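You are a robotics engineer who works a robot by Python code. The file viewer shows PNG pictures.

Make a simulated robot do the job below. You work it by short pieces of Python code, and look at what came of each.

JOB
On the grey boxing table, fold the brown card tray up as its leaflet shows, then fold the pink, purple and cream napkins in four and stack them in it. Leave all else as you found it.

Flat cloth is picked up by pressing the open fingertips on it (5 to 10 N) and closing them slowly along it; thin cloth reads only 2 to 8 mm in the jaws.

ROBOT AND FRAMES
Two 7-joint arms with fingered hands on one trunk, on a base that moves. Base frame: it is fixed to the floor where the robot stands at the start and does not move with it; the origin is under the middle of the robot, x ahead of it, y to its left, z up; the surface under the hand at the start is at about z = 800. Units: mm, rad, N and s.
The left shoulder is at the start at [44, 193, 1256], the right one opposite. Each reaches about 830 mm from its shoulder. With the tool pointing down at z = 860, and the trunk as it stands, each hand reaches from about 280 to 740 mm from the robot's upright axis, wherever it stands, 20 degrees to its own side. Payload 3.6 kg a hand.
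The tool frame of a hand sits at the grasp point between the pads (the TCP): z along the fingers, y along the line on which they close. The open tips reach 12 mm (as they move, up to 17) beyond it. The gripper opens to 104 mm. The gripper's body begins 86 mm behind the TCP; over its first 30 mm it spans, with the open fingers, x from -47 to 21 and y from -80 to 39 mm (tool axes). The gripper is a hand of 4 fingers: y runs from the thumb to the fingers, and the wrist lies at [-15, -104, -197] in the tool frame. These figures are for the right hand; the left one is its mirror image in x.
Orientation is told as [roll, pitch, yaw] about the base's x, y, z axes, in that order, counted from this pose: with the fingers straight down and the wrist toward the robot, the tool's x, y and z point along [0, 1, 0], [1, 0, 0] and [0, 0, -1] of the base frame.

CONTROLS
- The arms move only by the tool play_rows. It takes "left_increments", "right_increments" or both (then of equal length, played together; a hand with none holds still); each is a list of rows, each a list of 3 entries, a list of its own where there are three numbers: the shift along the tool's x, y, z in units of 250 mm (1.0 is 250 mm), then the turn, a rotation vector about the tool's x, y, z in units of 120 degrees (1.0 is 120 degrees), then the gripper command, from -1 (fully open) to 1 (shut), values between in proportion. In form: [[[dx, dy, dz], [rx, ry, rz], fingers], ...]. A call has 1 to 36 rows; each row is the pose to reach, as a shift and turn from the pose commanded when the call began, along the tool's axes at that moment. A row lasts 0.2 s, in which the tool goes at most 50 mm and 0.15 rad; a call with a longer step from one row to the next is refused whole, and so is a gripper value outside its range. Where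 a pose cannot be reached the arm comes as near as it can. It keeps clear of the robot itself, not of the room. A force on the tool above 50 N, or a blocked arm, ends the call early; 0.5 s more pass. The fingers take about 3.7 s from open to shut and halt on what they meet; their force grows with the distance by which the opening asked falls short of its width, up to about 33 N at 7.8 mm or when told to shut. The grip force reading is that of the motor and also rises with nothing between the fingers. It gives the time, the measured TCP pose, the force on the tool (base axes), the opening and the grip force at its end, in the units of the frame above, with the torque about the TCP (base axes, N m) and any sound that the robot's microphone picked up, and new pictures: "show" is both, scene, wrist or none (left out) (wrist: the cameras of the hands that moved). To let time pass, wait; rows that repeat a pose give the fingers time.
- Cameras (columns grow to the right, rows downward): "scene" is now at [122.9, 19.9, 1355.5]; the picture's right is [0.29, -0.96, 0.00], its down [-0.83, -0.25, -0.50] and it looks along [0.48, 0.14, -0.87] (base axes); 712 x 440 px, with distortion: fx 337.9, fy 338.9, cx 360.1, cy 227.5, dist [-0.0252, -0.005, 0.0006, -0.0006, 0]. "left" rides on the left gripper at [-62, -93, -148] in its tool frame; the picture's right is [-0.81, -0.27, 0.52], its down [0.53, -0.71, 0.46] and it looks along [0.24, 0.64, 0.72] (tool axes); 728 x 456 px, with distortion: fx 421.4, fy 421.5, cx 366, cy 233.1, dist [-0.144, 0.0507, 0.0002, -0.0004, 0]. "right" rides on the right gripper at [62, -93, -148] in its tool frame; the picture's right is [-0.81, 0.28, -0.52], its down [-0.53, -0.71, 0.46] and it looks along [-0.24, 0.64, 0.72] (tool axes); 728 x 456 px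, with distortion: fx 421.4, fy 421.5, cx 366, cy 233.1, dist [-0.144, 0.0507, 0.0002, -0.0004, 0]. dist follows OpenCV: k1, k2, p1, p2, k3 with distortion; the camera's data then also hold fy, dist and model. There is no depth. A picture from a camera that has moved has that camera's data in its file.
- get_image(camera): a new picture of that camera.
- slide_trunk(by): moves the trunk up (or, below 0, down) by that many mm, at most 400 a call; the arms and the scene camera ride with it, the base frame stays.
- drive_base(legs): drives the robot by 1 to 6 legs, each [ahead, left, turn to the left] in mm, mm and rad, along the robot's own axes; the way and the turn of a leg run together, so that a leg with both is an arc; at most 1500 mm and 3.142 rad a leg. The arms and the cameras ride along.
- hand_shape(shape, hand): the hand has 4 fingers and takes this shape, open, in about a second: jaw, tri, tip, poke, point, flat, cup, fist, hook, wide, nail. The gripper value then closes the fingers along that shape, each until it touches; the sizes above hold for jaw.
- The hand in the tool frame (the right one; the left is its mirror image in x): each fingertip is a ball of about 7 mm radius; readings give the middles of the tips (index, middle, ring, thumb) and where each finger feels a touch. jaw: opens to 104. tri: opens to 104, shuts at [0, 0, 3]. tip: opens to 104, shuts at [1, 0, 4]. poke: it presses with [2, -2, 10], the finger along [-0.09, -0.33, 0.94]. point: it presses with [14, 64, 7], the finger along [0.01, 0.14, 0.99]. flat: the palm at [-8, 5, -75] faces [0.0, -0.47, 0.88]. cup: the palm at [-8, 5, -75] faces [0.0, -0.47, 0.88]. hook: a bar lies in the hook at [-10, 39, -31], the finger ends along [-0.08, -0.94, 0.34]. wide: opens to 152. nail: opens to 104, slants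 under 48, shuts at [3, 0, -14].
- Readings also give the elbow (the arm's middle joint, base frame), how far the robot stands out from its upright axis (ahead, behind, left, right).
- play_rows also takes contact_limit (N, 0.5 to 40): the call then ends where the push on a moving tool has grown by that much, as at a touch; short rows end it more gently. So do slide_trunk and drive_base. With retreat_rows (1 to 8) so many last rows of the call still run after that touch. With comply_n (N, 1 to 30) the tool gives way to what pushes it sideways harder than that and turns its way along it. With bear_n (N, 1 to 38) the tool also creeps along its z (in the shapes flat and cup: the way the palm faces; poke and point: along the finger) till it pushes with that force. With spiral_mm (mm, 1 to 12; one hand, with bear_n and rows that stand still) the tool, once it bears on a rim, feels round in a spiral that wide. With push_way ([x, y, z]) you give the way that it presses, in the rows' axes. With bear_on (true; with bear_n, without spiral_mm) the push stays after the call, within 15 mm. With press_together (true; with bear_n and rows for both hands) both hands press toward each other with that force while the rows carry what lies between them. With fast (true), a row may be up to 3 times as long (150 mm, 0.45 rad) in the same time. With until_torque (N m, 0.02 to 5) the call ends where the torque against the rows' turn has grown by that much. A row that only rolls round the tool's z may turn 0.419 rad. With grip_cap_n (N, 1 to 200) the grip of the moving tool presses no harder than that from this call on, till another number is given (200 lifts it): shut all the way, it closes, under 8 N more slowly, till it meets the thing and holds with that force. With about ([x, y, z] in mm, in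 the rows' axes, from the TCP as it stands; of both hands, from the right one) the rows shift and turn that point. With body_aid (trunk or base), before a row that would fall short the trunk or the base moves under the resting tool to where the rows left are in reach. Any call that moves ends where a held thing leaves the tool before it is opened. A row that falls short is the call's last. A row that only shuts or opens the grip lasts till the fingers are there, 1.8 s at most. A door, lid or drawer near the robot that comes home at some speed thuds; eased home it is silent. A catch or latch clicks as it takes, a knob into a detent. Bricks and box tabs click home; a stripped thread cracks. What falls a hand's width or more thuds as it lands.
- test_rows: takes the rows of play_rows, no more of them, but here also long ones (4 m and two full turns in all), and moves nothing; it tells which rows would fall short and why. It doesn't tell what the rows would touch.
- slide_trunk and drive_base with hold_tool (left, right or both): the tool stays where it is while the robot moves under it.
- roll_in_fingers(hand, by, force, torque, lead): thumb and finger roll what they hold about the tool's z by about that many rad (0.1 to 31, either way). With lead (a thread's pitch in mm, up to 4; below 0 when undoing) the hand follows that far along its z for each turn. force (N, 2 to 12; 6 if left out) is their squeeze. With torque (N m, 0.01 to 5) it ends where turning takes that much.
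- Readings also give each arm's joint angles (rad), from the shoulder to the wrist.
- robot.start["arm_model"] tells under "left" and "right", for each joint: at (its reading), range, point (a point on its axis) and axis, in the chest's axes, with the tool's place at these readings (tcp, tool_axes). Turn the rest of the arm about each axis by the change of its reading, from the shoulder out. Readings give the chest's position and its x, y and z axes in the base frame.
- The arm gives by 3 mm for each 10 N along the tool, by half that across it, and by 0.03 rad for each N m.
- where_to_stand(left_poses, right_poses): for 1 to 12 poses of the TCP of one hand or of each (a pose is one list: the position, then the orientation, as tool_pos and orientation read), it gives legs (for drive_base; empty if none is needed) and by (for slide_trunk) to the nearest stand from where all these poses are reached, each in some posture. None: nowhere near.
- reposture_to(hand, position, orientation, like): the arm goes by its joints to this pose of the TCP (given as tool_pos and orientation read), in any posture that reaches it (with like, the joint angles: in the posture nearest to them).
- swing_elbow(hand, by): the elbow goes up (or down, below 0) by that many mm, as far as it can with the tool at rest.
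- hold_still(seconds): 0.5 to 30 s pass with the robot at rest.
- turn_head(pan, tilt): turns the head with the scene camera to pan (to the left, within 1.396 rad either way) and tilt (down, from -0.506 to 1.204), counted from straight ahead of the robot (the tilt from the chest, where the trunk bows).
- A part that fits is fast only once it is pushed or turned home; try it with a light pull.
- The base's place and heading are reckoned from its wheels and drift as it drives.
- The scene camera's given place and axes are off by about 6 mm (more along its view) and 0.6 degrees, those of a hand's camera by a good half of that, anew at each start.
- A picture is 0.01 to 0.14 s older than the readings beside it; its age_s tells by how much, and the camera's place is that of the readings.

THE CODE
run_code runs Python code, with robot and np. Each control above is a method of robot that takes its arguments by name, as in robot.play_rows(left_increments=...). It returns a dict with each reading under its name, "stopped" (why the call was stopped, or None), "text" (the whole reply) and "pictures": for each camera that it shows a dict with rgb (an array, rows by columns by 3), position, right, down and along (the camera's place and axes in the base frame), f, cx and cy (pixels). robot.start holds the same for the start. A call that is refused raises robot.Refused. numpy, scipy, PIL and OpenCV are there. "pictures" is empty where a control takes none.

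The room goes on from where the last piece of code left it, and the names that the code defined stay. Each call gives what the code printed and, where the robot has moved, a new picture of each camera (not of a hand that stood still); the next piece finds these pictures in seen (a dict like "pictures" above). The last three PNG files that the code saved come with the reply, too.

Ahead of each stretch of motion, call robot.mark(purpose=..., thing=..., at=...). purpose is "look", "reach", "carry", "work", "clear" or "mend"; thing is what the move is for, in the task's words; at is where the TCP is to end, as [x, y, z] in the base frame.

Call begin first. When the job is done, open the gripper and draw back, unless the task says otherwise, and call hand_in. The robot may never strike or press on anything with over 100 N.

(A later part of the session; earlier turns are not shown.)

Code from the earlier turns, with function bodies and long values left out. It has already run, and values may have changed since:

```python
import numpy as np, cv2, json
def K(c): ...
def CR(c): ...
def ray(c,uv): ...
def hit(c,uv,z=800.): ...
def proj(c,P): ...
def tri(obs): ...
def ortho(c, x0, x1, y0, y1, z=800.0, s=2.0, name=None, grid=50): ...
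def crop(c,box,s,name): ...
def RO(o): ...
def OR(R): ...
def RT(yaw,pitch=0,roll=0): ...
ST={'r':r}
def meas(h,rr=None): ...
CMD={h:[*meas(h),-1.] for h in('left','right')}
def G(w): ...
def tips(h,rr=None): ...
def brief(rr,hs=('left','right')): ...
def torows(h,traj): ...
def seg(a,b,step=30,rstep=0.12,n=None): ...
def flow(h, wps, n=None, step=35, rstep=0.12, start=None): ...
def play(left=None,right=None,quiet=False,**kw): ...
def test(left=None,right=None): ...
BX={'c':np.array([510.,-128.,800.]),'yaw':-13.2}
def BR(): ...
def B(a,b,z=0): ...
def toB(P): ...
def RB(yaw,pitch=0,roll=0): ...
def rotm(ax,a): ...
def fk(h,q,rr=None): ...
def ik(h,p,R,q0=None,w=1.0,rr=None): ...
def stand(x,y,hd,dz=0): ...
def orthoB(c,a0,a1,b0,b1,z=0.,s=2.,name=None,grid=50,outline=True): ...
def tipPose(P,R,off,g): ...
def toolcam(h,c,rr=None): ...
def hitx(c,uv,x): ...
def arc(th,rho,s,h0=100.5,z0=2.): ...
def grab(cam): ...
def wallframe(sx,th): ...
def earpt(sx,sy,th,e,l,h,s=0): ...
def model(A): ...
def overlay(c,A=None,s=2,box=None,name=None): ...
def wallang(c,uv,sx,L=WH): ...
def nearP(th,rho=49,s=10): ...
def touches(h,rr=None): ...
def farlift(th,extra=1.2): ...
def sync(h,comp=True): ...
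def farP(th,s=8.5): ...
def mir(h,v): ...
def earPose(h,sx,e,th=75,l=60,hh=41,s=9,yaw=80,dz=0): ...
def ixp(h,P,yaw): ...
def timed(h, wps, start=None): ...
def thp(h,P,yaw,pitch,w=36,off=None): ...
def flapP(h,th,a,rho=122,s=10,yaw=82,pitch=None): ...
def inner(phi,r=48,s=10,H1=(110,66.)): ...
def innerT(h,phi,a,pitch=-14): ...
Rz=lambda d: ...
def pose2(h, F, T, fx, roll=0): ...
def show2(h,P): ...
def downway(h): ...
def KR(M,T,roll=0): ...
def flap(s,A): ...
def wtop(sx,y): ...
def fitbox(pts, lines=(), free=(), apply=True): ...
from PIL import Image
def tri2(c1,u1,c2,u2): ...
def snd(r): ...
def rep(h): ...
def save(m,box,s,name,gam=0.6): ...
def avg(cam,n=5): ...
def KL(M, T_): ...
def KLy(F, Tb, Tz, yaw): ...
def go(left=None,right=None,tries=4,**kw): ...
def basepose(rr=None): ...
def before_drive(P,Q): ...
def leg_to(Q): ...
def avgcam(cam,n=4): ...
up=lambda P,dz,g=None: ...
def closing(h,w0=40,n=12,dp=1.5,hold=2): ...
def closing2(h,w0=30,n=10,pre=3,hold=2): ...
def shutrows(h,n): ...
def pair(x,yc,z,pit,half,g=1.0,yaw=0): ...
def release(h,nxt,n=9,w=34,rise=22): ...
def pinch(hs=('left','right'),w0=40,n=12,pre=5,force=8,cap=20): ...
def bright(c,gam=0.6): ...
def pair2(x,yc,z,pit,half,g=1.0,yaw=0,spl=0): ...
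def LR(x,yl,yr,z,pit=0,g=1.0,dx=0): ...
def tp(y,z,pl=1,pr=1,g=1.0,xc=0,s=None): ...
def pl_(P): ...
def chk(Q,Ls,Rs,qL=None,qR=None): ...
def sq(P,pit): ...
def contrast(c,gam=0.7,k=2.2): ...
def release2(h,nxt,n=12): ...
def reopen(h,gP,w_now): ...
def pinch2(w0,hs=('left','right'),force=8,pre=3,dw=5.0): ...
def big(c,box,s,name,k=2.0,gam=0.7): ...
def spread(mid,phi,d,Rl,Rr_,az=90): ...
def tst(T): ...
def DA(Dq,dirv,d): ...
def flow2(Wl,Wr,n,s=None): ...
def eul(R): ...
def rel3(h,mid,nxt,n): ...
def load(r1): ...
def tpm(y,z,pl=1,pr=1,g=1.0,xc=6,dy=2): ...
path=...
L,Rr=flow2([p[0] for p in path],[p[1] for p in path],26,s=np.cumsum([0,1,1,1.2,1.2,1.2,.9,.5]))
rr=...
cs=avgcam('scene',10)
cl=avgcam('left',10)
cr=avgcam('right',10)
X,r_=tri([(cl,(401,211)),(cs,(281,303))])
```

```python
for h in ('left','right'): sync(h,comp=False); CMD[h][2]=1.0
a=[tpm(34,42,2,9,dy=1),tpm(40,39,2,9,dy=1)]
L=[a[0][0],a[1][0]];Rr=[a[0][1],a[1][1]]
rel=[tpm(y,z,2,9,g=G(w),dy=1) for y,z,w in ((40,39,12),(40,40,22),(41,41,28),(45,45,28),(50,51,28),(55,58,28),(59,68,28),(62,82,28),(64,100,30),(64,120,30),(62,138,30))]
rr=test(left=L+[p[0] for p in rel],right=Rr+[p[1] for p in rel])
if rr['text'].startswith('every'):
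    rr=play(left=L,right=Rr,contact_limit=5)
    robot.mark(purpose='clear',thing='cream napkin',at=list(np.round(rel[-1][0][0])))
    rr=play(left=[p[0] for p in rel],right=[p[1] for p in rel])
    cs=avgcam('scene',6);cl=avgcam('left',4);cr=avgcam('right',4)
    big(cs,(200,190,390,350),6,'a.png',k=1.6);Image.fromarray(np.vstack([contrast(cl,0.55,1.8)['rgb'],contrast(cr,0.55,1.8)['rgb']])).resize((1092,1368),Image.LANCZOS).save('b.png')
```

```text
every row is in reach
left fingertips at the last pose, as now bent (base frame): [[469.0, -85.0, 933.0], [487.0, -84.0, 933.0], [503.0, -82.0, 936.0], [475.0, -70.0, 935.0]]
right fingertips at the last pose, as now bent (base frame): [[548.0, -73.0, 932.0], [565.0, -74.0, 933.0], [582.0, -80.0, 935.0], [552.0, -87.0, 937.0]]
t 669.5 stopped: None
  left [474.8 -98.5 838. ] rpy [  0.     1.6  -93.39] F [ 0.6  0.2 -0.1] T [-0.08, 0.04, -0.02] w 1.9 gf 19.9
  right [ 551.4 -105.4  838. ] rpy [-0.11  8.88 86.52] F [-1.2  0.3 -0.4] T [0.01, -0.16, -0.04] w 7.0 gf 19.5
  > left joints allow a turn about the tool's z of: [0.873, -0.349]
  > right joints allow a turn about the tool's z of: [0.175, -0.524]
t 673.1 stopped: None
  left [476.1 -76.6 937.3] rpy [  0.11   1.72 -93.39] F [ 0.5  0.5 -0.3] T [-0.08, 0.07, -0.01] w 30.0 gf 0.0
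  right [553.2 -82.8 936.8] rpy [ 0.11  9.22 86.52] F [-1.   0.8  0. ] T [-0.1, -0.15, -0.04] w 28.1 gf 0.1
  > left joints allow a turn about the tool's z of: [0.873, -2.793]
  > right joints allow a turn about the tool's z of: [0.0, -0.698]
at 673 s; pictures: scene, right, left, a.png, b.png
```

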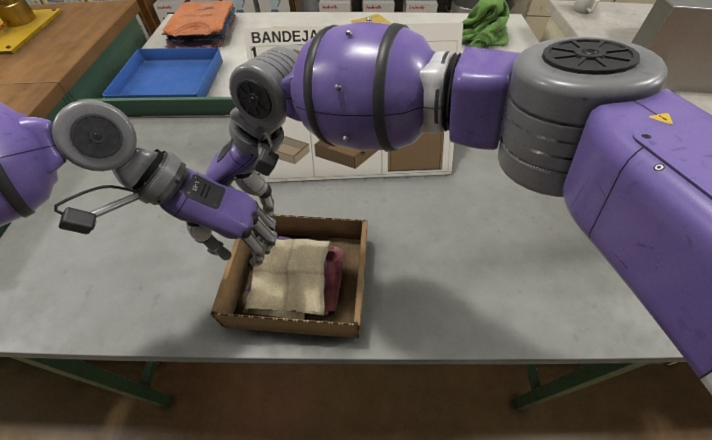

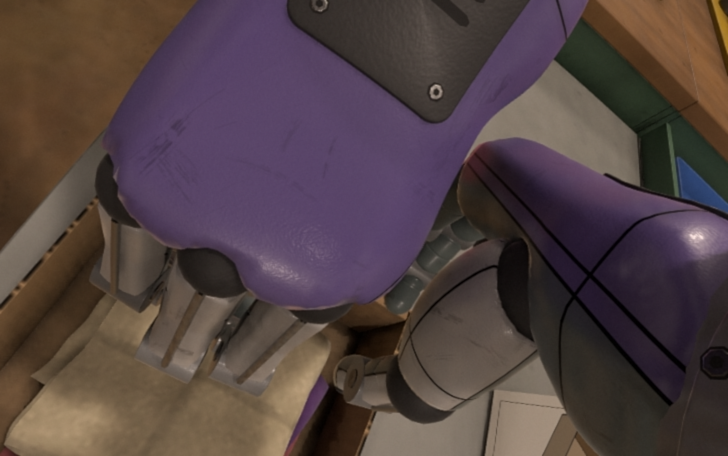

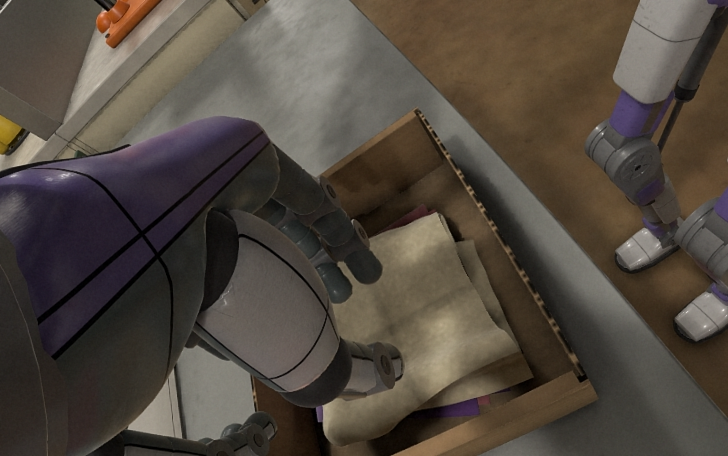

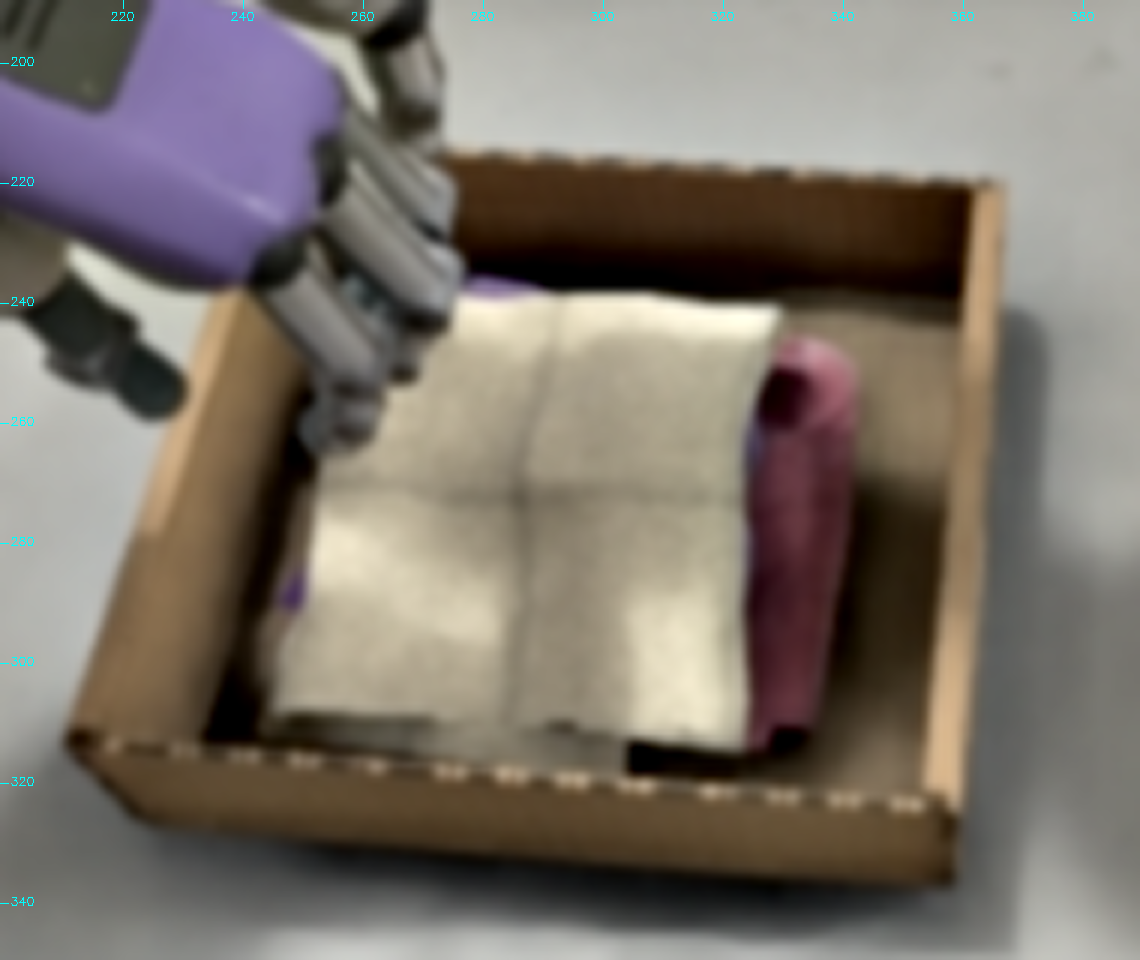

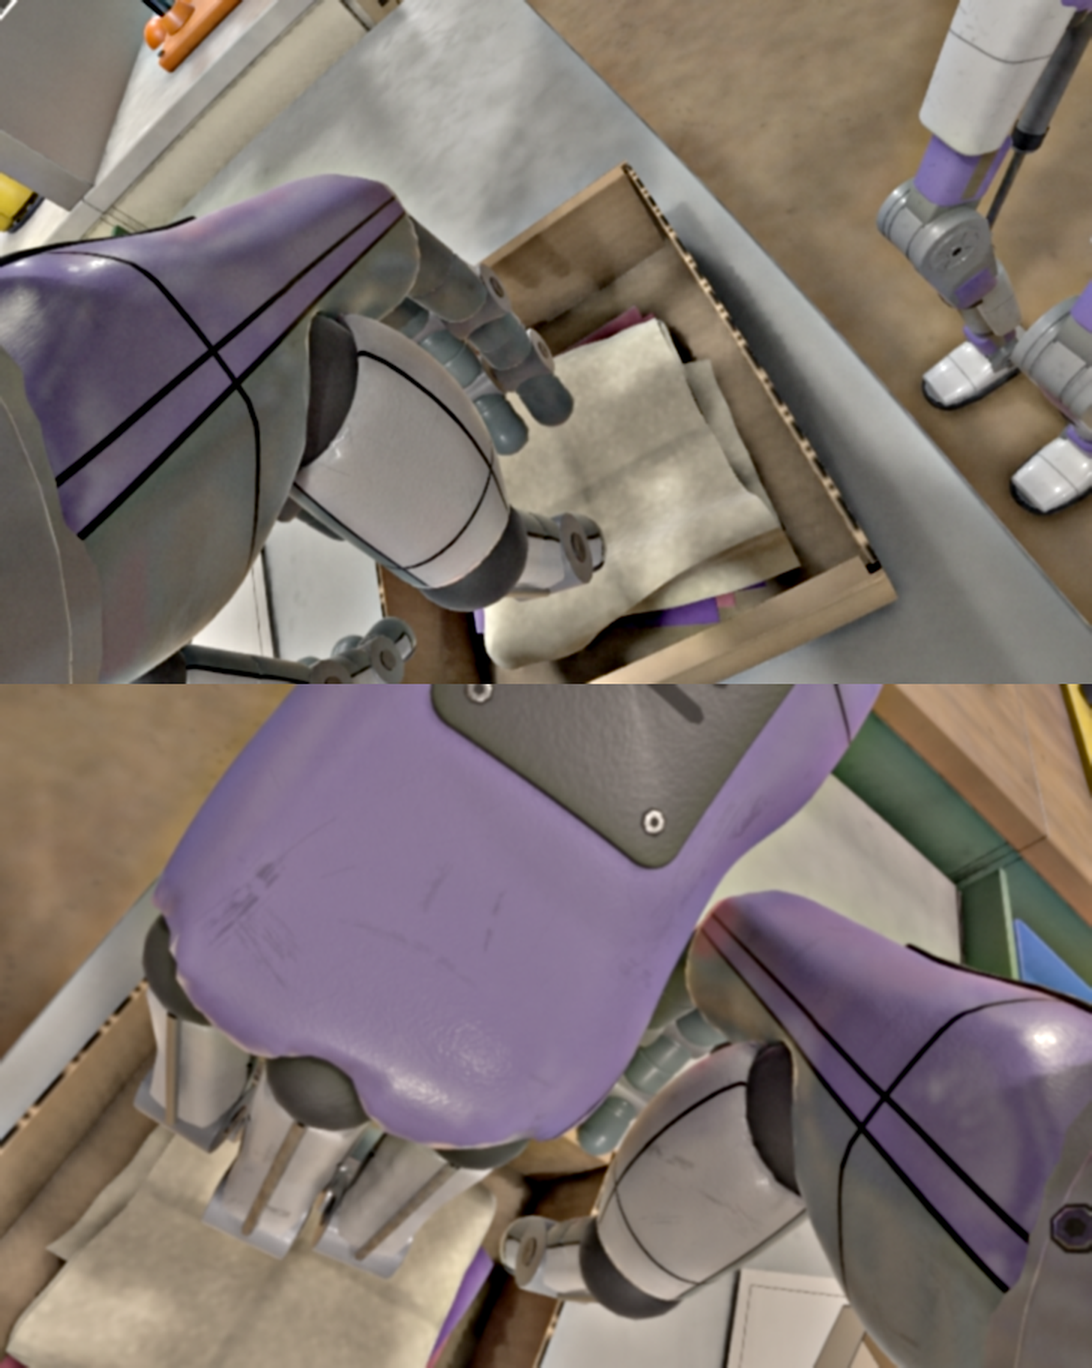

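```python
clA=avgcam('left',10);crA=avgcam('right',10)
for h in ('left','right'): sync(h,comp=False); CMD[h][2]=G(30)
Lc=(np.array([470,45,965.]),RT(-80,2),G(70));Rc=(np.array([520,-345,965.]),RT(78,4),G(70))
L=flow('left',[Lc],n=13);Rr=flow('right',[(np.array([553,-170,955.]),RT(86,7),G(45)),Rc],n=13)
rr=test(left=L,right=Rr)
if rr['text'].startswith('every'):
    robot.mark(purpose='clear',thing='tray with the napkins',at=[470,45,965])
    rr=play(left=L,right=Rr)
    cs=avgcam('scene',10);cl=avgcam('left',8);cr=avgcam('right',8)
    big(cs,(200,195,385,345),6.5,'a.png',k=1.6);big(clA,(290,90,620,456),3.2,'b.png',k=2,gam=0.55)
    Image.fromarray(np.vstack([contrast(cl,0.55,1.8)['rgb'],contrast(cr,0.55,1.8)['rgb']])).resize((1092,1368),Image.LANCZOS).save('c.png')
```

```text
every row is in reach
left fingertips at the last pose, as now bent (base frame): [[468.0, 22.0, 960.0], [484.0, 26.0, 960.0], [501.0, 27.0, 964.0], [466.0, 67.0, 963.0]]
right fingertips at the last pose, as now bent (base frame): [[518.0, -323.0, 960.0], [535.0, -327.0, 960.0], [552.0, -330.0, 964.0], [515.0, -367.0, 964.0]]
t 676.2 stopped: None
  left [469.9  44.7 965.1] rpy [ -0.11   2.01 -79.98] F [ 0.2  0.7 -0.1] T [-0.09, 0.03, -0.02] w 68.9 gf 0.1
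  right [ 519.5 -345.7  964.7] rpy [-0.11  3.61 78.09] F [-0.7  0.3 -0.9] T [0.03, -0.1, -0.04] w 70.5 gf 0.0
  > left joints allow a turn about the tool's z of: [2.618, -3.142]
  > right joints allow a turn about the tool's z of: [0.175, -5.934]
at 676 s; pictures: scene, right, left, a.png, b.png, c.png
```

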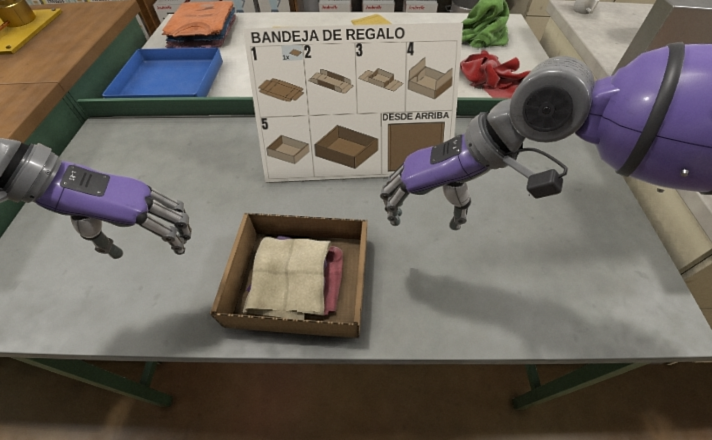

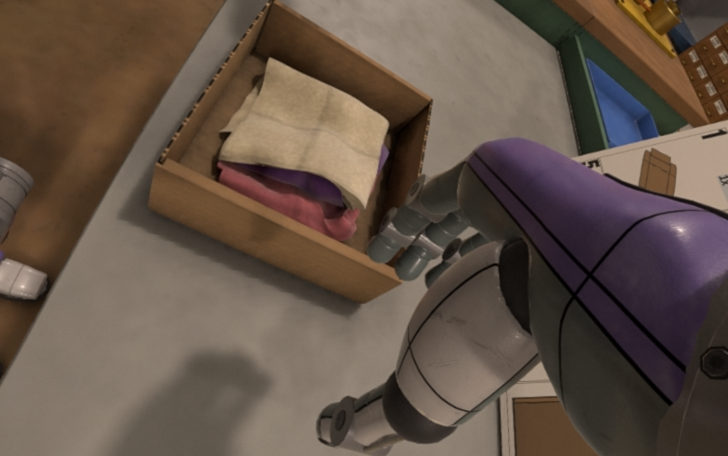

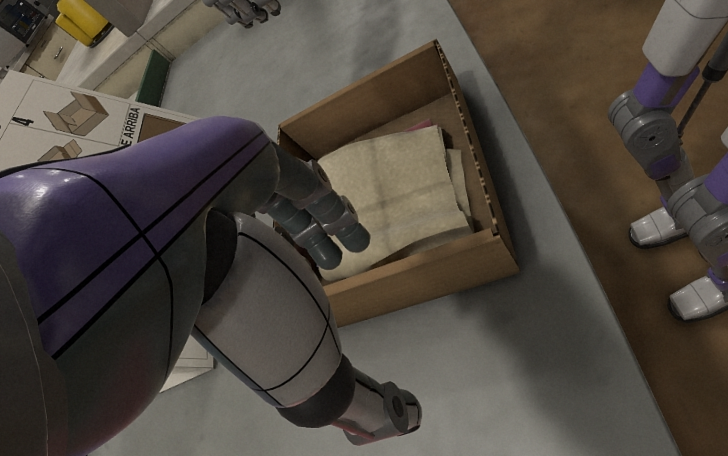

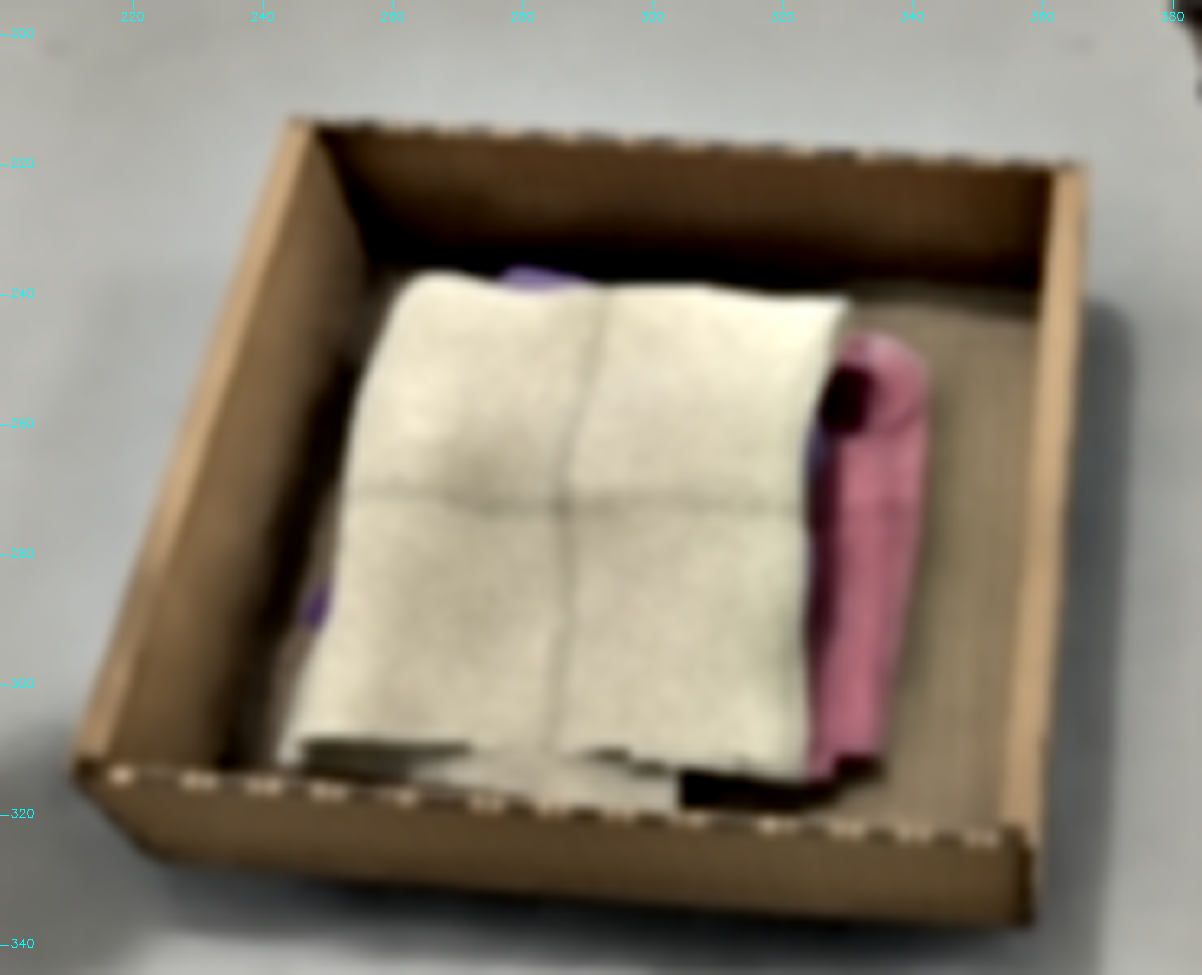

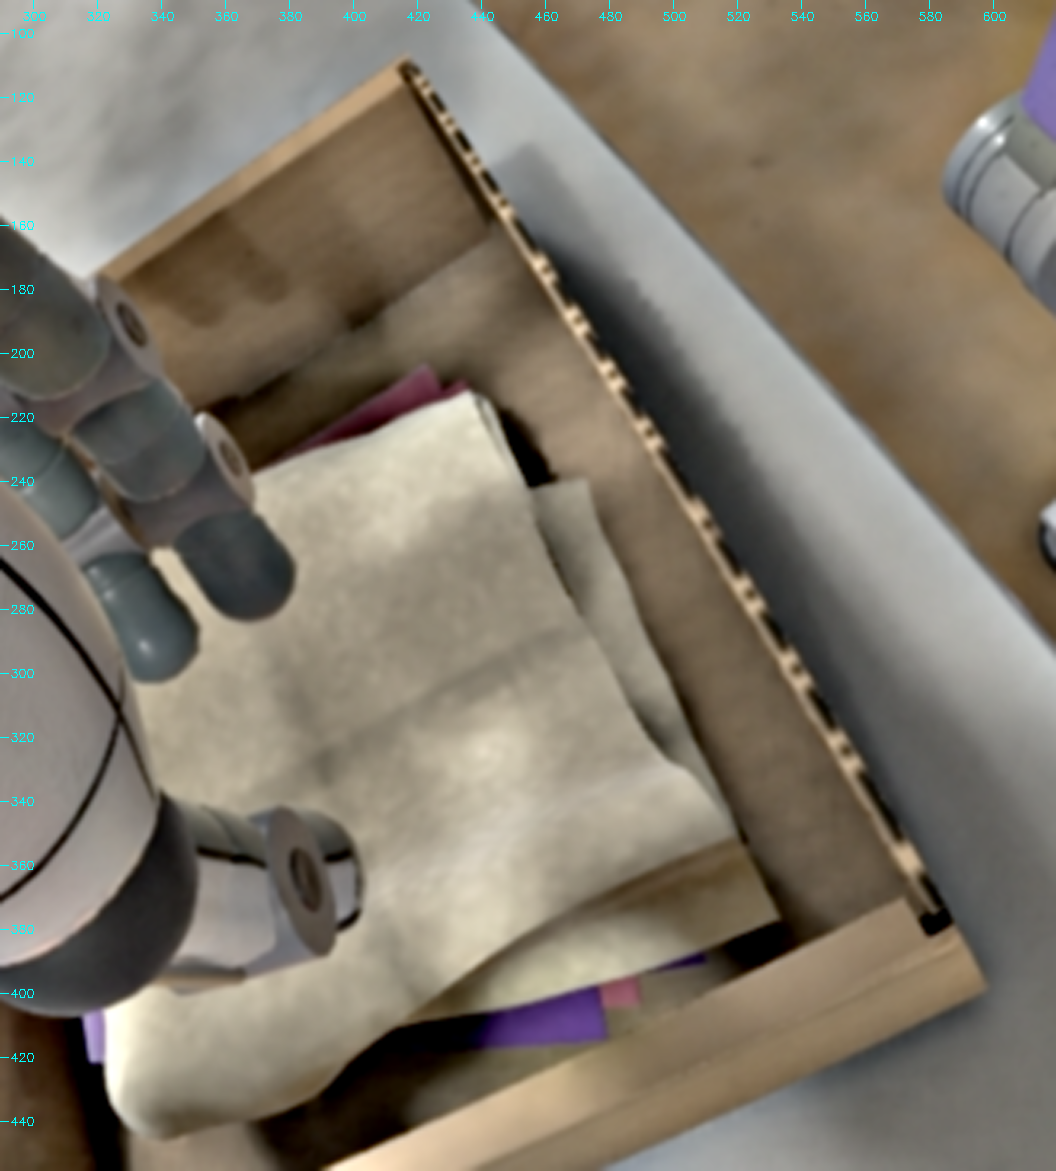

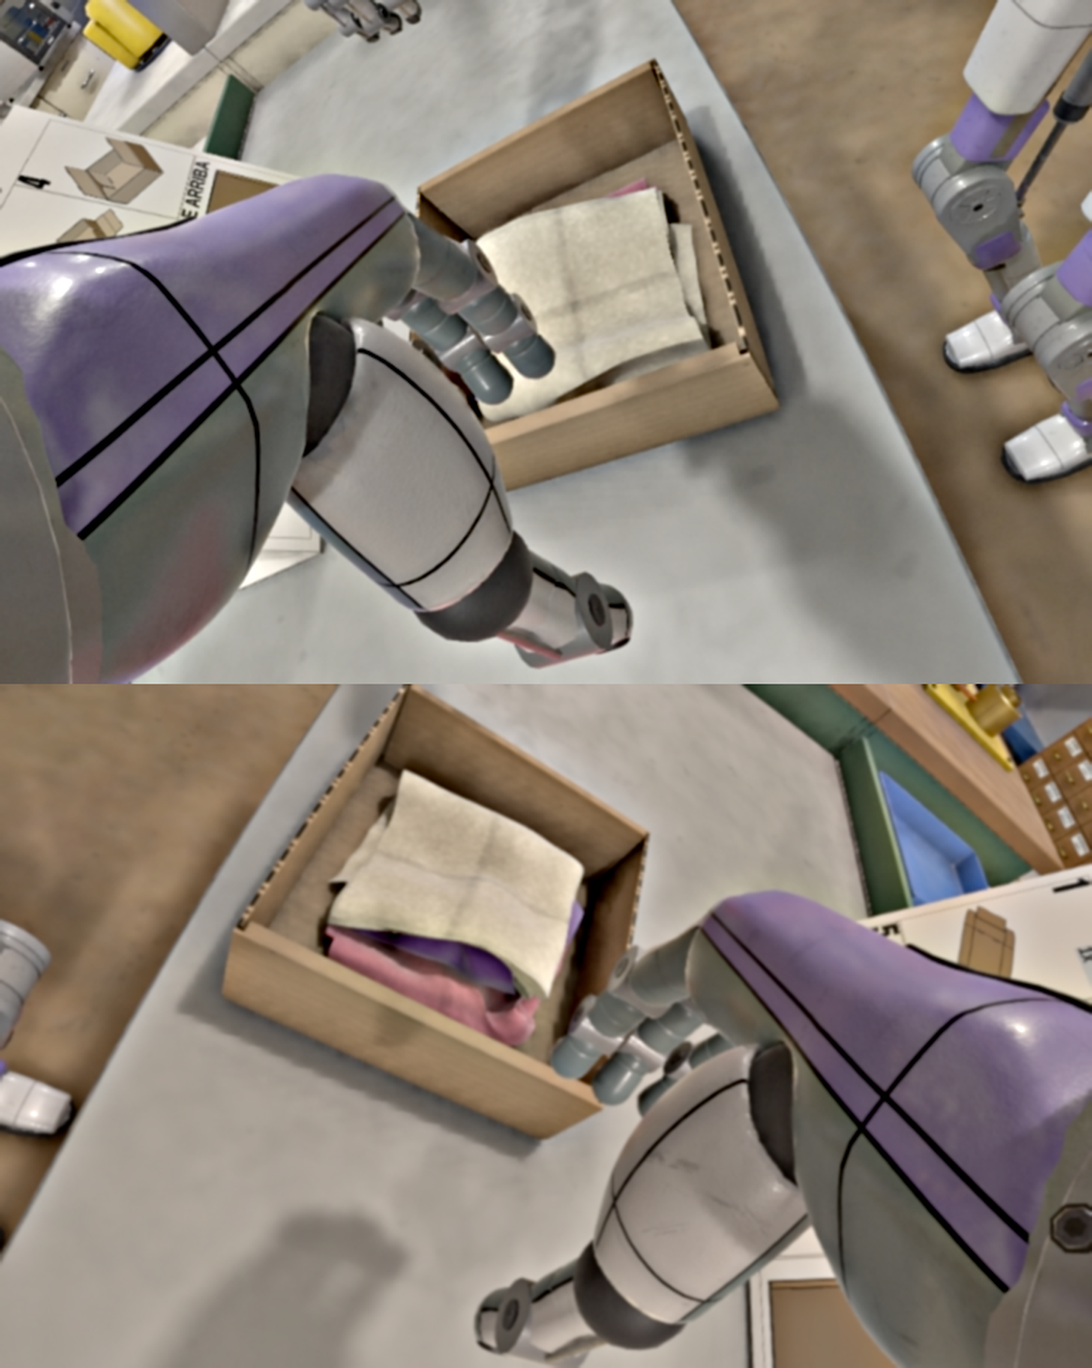

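```python
big(cr,(200,40,410,260),5.5,'a.png',k=2.2,gam=0.55);big(cl,(300,100,500,300),5.5,'b.png',k=2.2,gam=0.55)
for nm,o in (('centre',[(cs,(286.5,272.5)),(cr,(320,130))]),('near right top',[(cs,(324,314.5)),(cr,(220,160)),(cl,(438,125))]),('far right',[(cs,(330,241)),(cr,(364,209))]),('near left',[(cs,(245.5,308.5)),(cr,(269,58)),(cl,(464,213))]),('bottom corner',[(cr,(220,132)),(cl,(461,150))]),('far left',[(cs,(263,237.5)),(cr,(388,122))]),('right mid',[(cs,(323.5,274)),(cr,(315,172))])):
    X,r_=tri(o);print(nm,np.round(toB(X),1),r_)
```

```text
centre [ 5.  24.3 25.8] [1.9, 1.9]
near right top [-66.7 -52.9  16.7] [1.8, 3.3, 2.7]
far right [ 65.3 -49.2  39.8] [0.4, 0.4]
near left [-71.5  71.7  37.7] [4.0, 4.2, 3.3]
bottom corner [-78.6 -19.5   7.6] [3.2, 3.2]
far left [71.2 79.4 33.6] [0.9, 0.9]
right mid [  5.7 -41.6  38.1] [8.1, 8.1]
at 676 s; pictures: a.png, b.png
```

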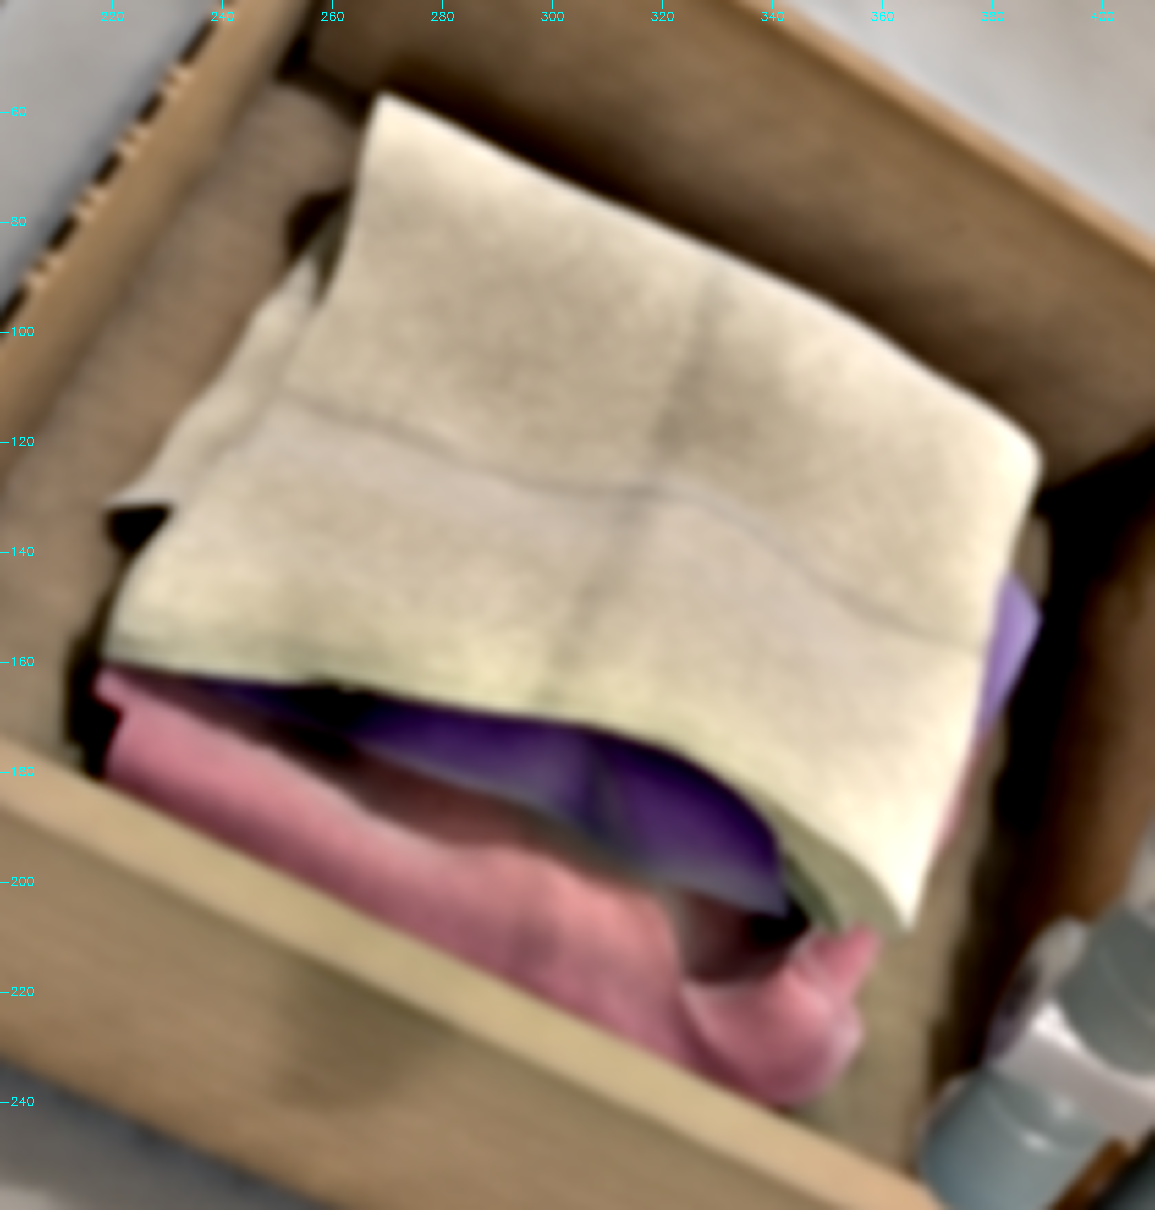

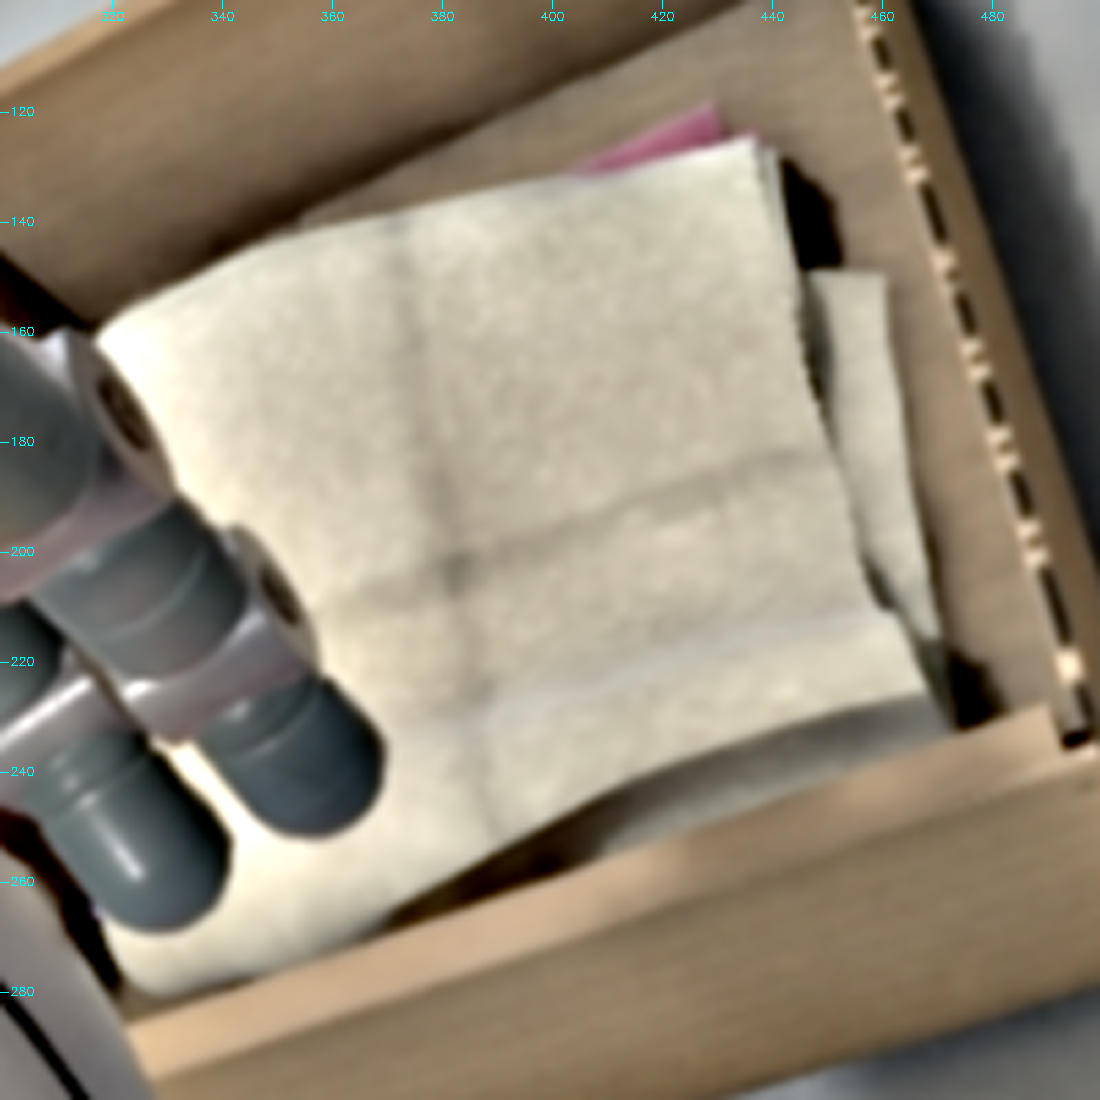

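```python
cs=avgcam('scene',8)
Image.fromarray(cs['rgb']).resize((1424,880),Image.LANCZOS).save('a.png')
print(hit(cs,(265,182),799),hit(cs,(452,175),799))
Image.fromarray(robot.start['pictures']['scene']['rgb']).resize((1424,880),Image.LANCZOS).save('b.png')
print(ST['r']['left_grip_width'],ST['r']['right_grip_width'])
```

```text
[[754.07 -35.44 799.  ]] [[ 773.9  -464.81  799.  ]]
68.9 70.5
at 676 s; pictures: a.png, b.png
```

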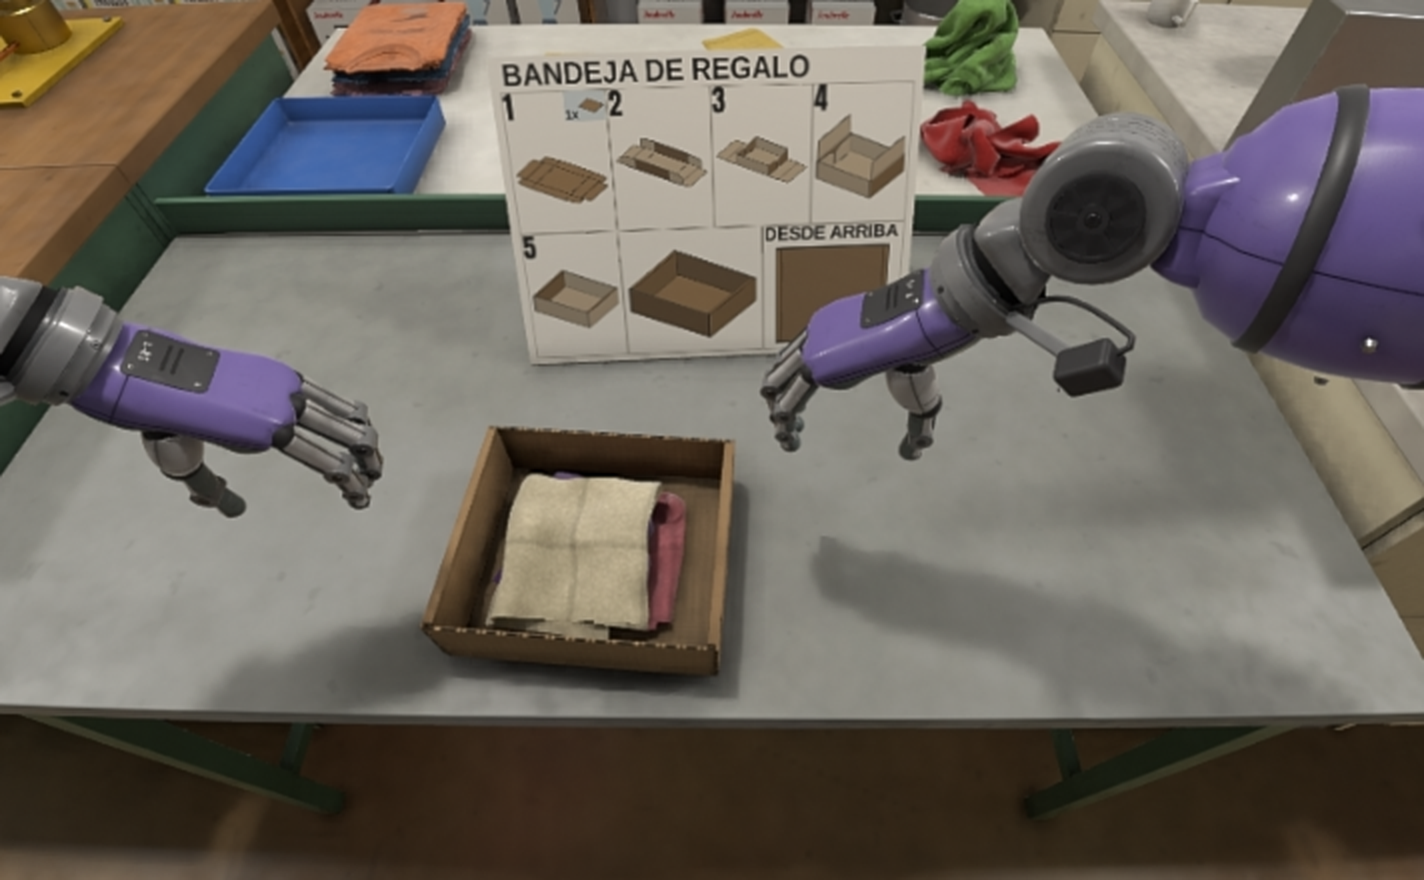

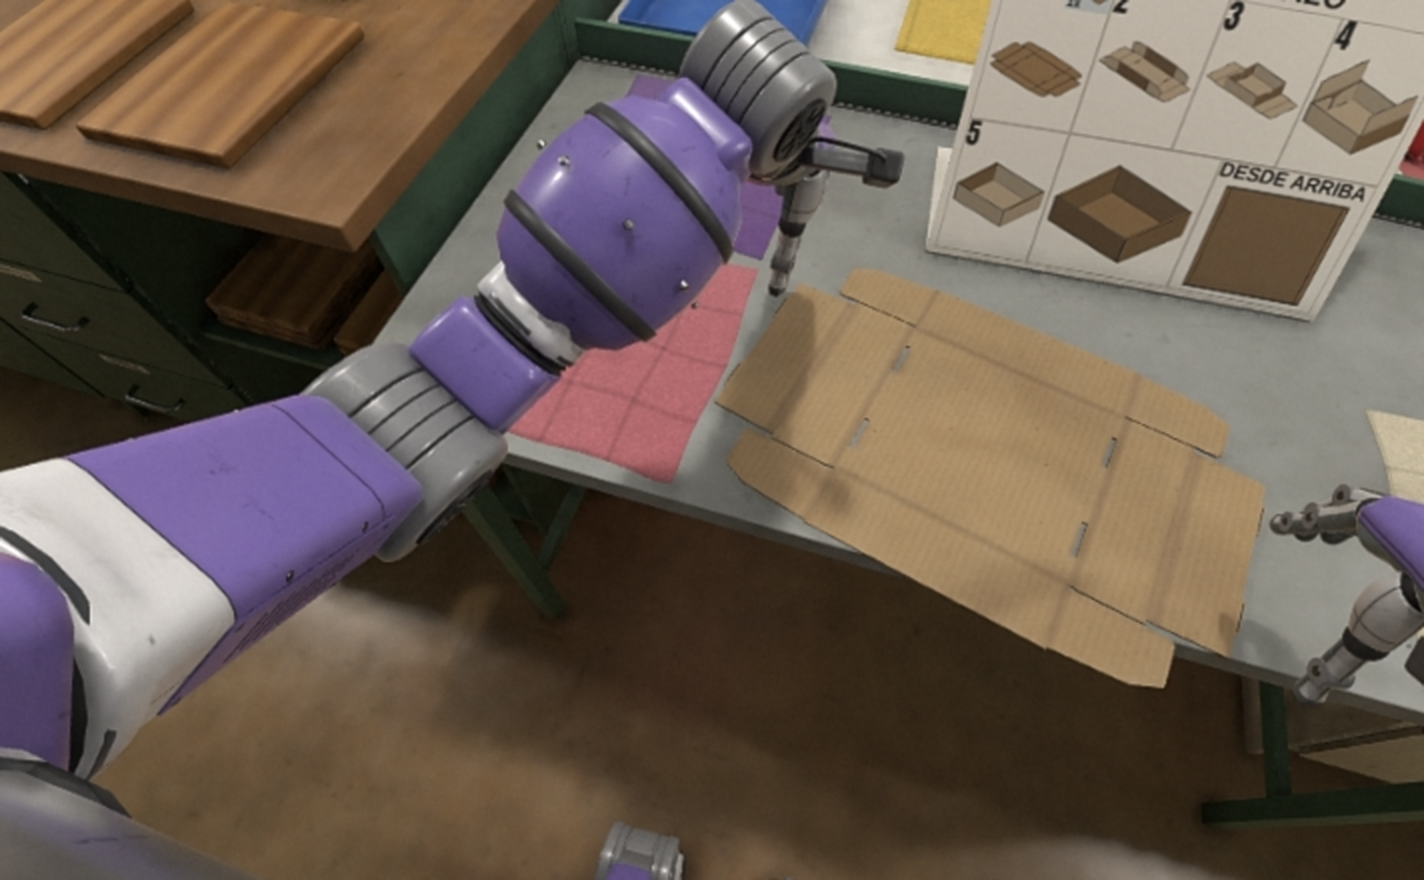

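Request:
hand_in()

```text
Handed in.
```

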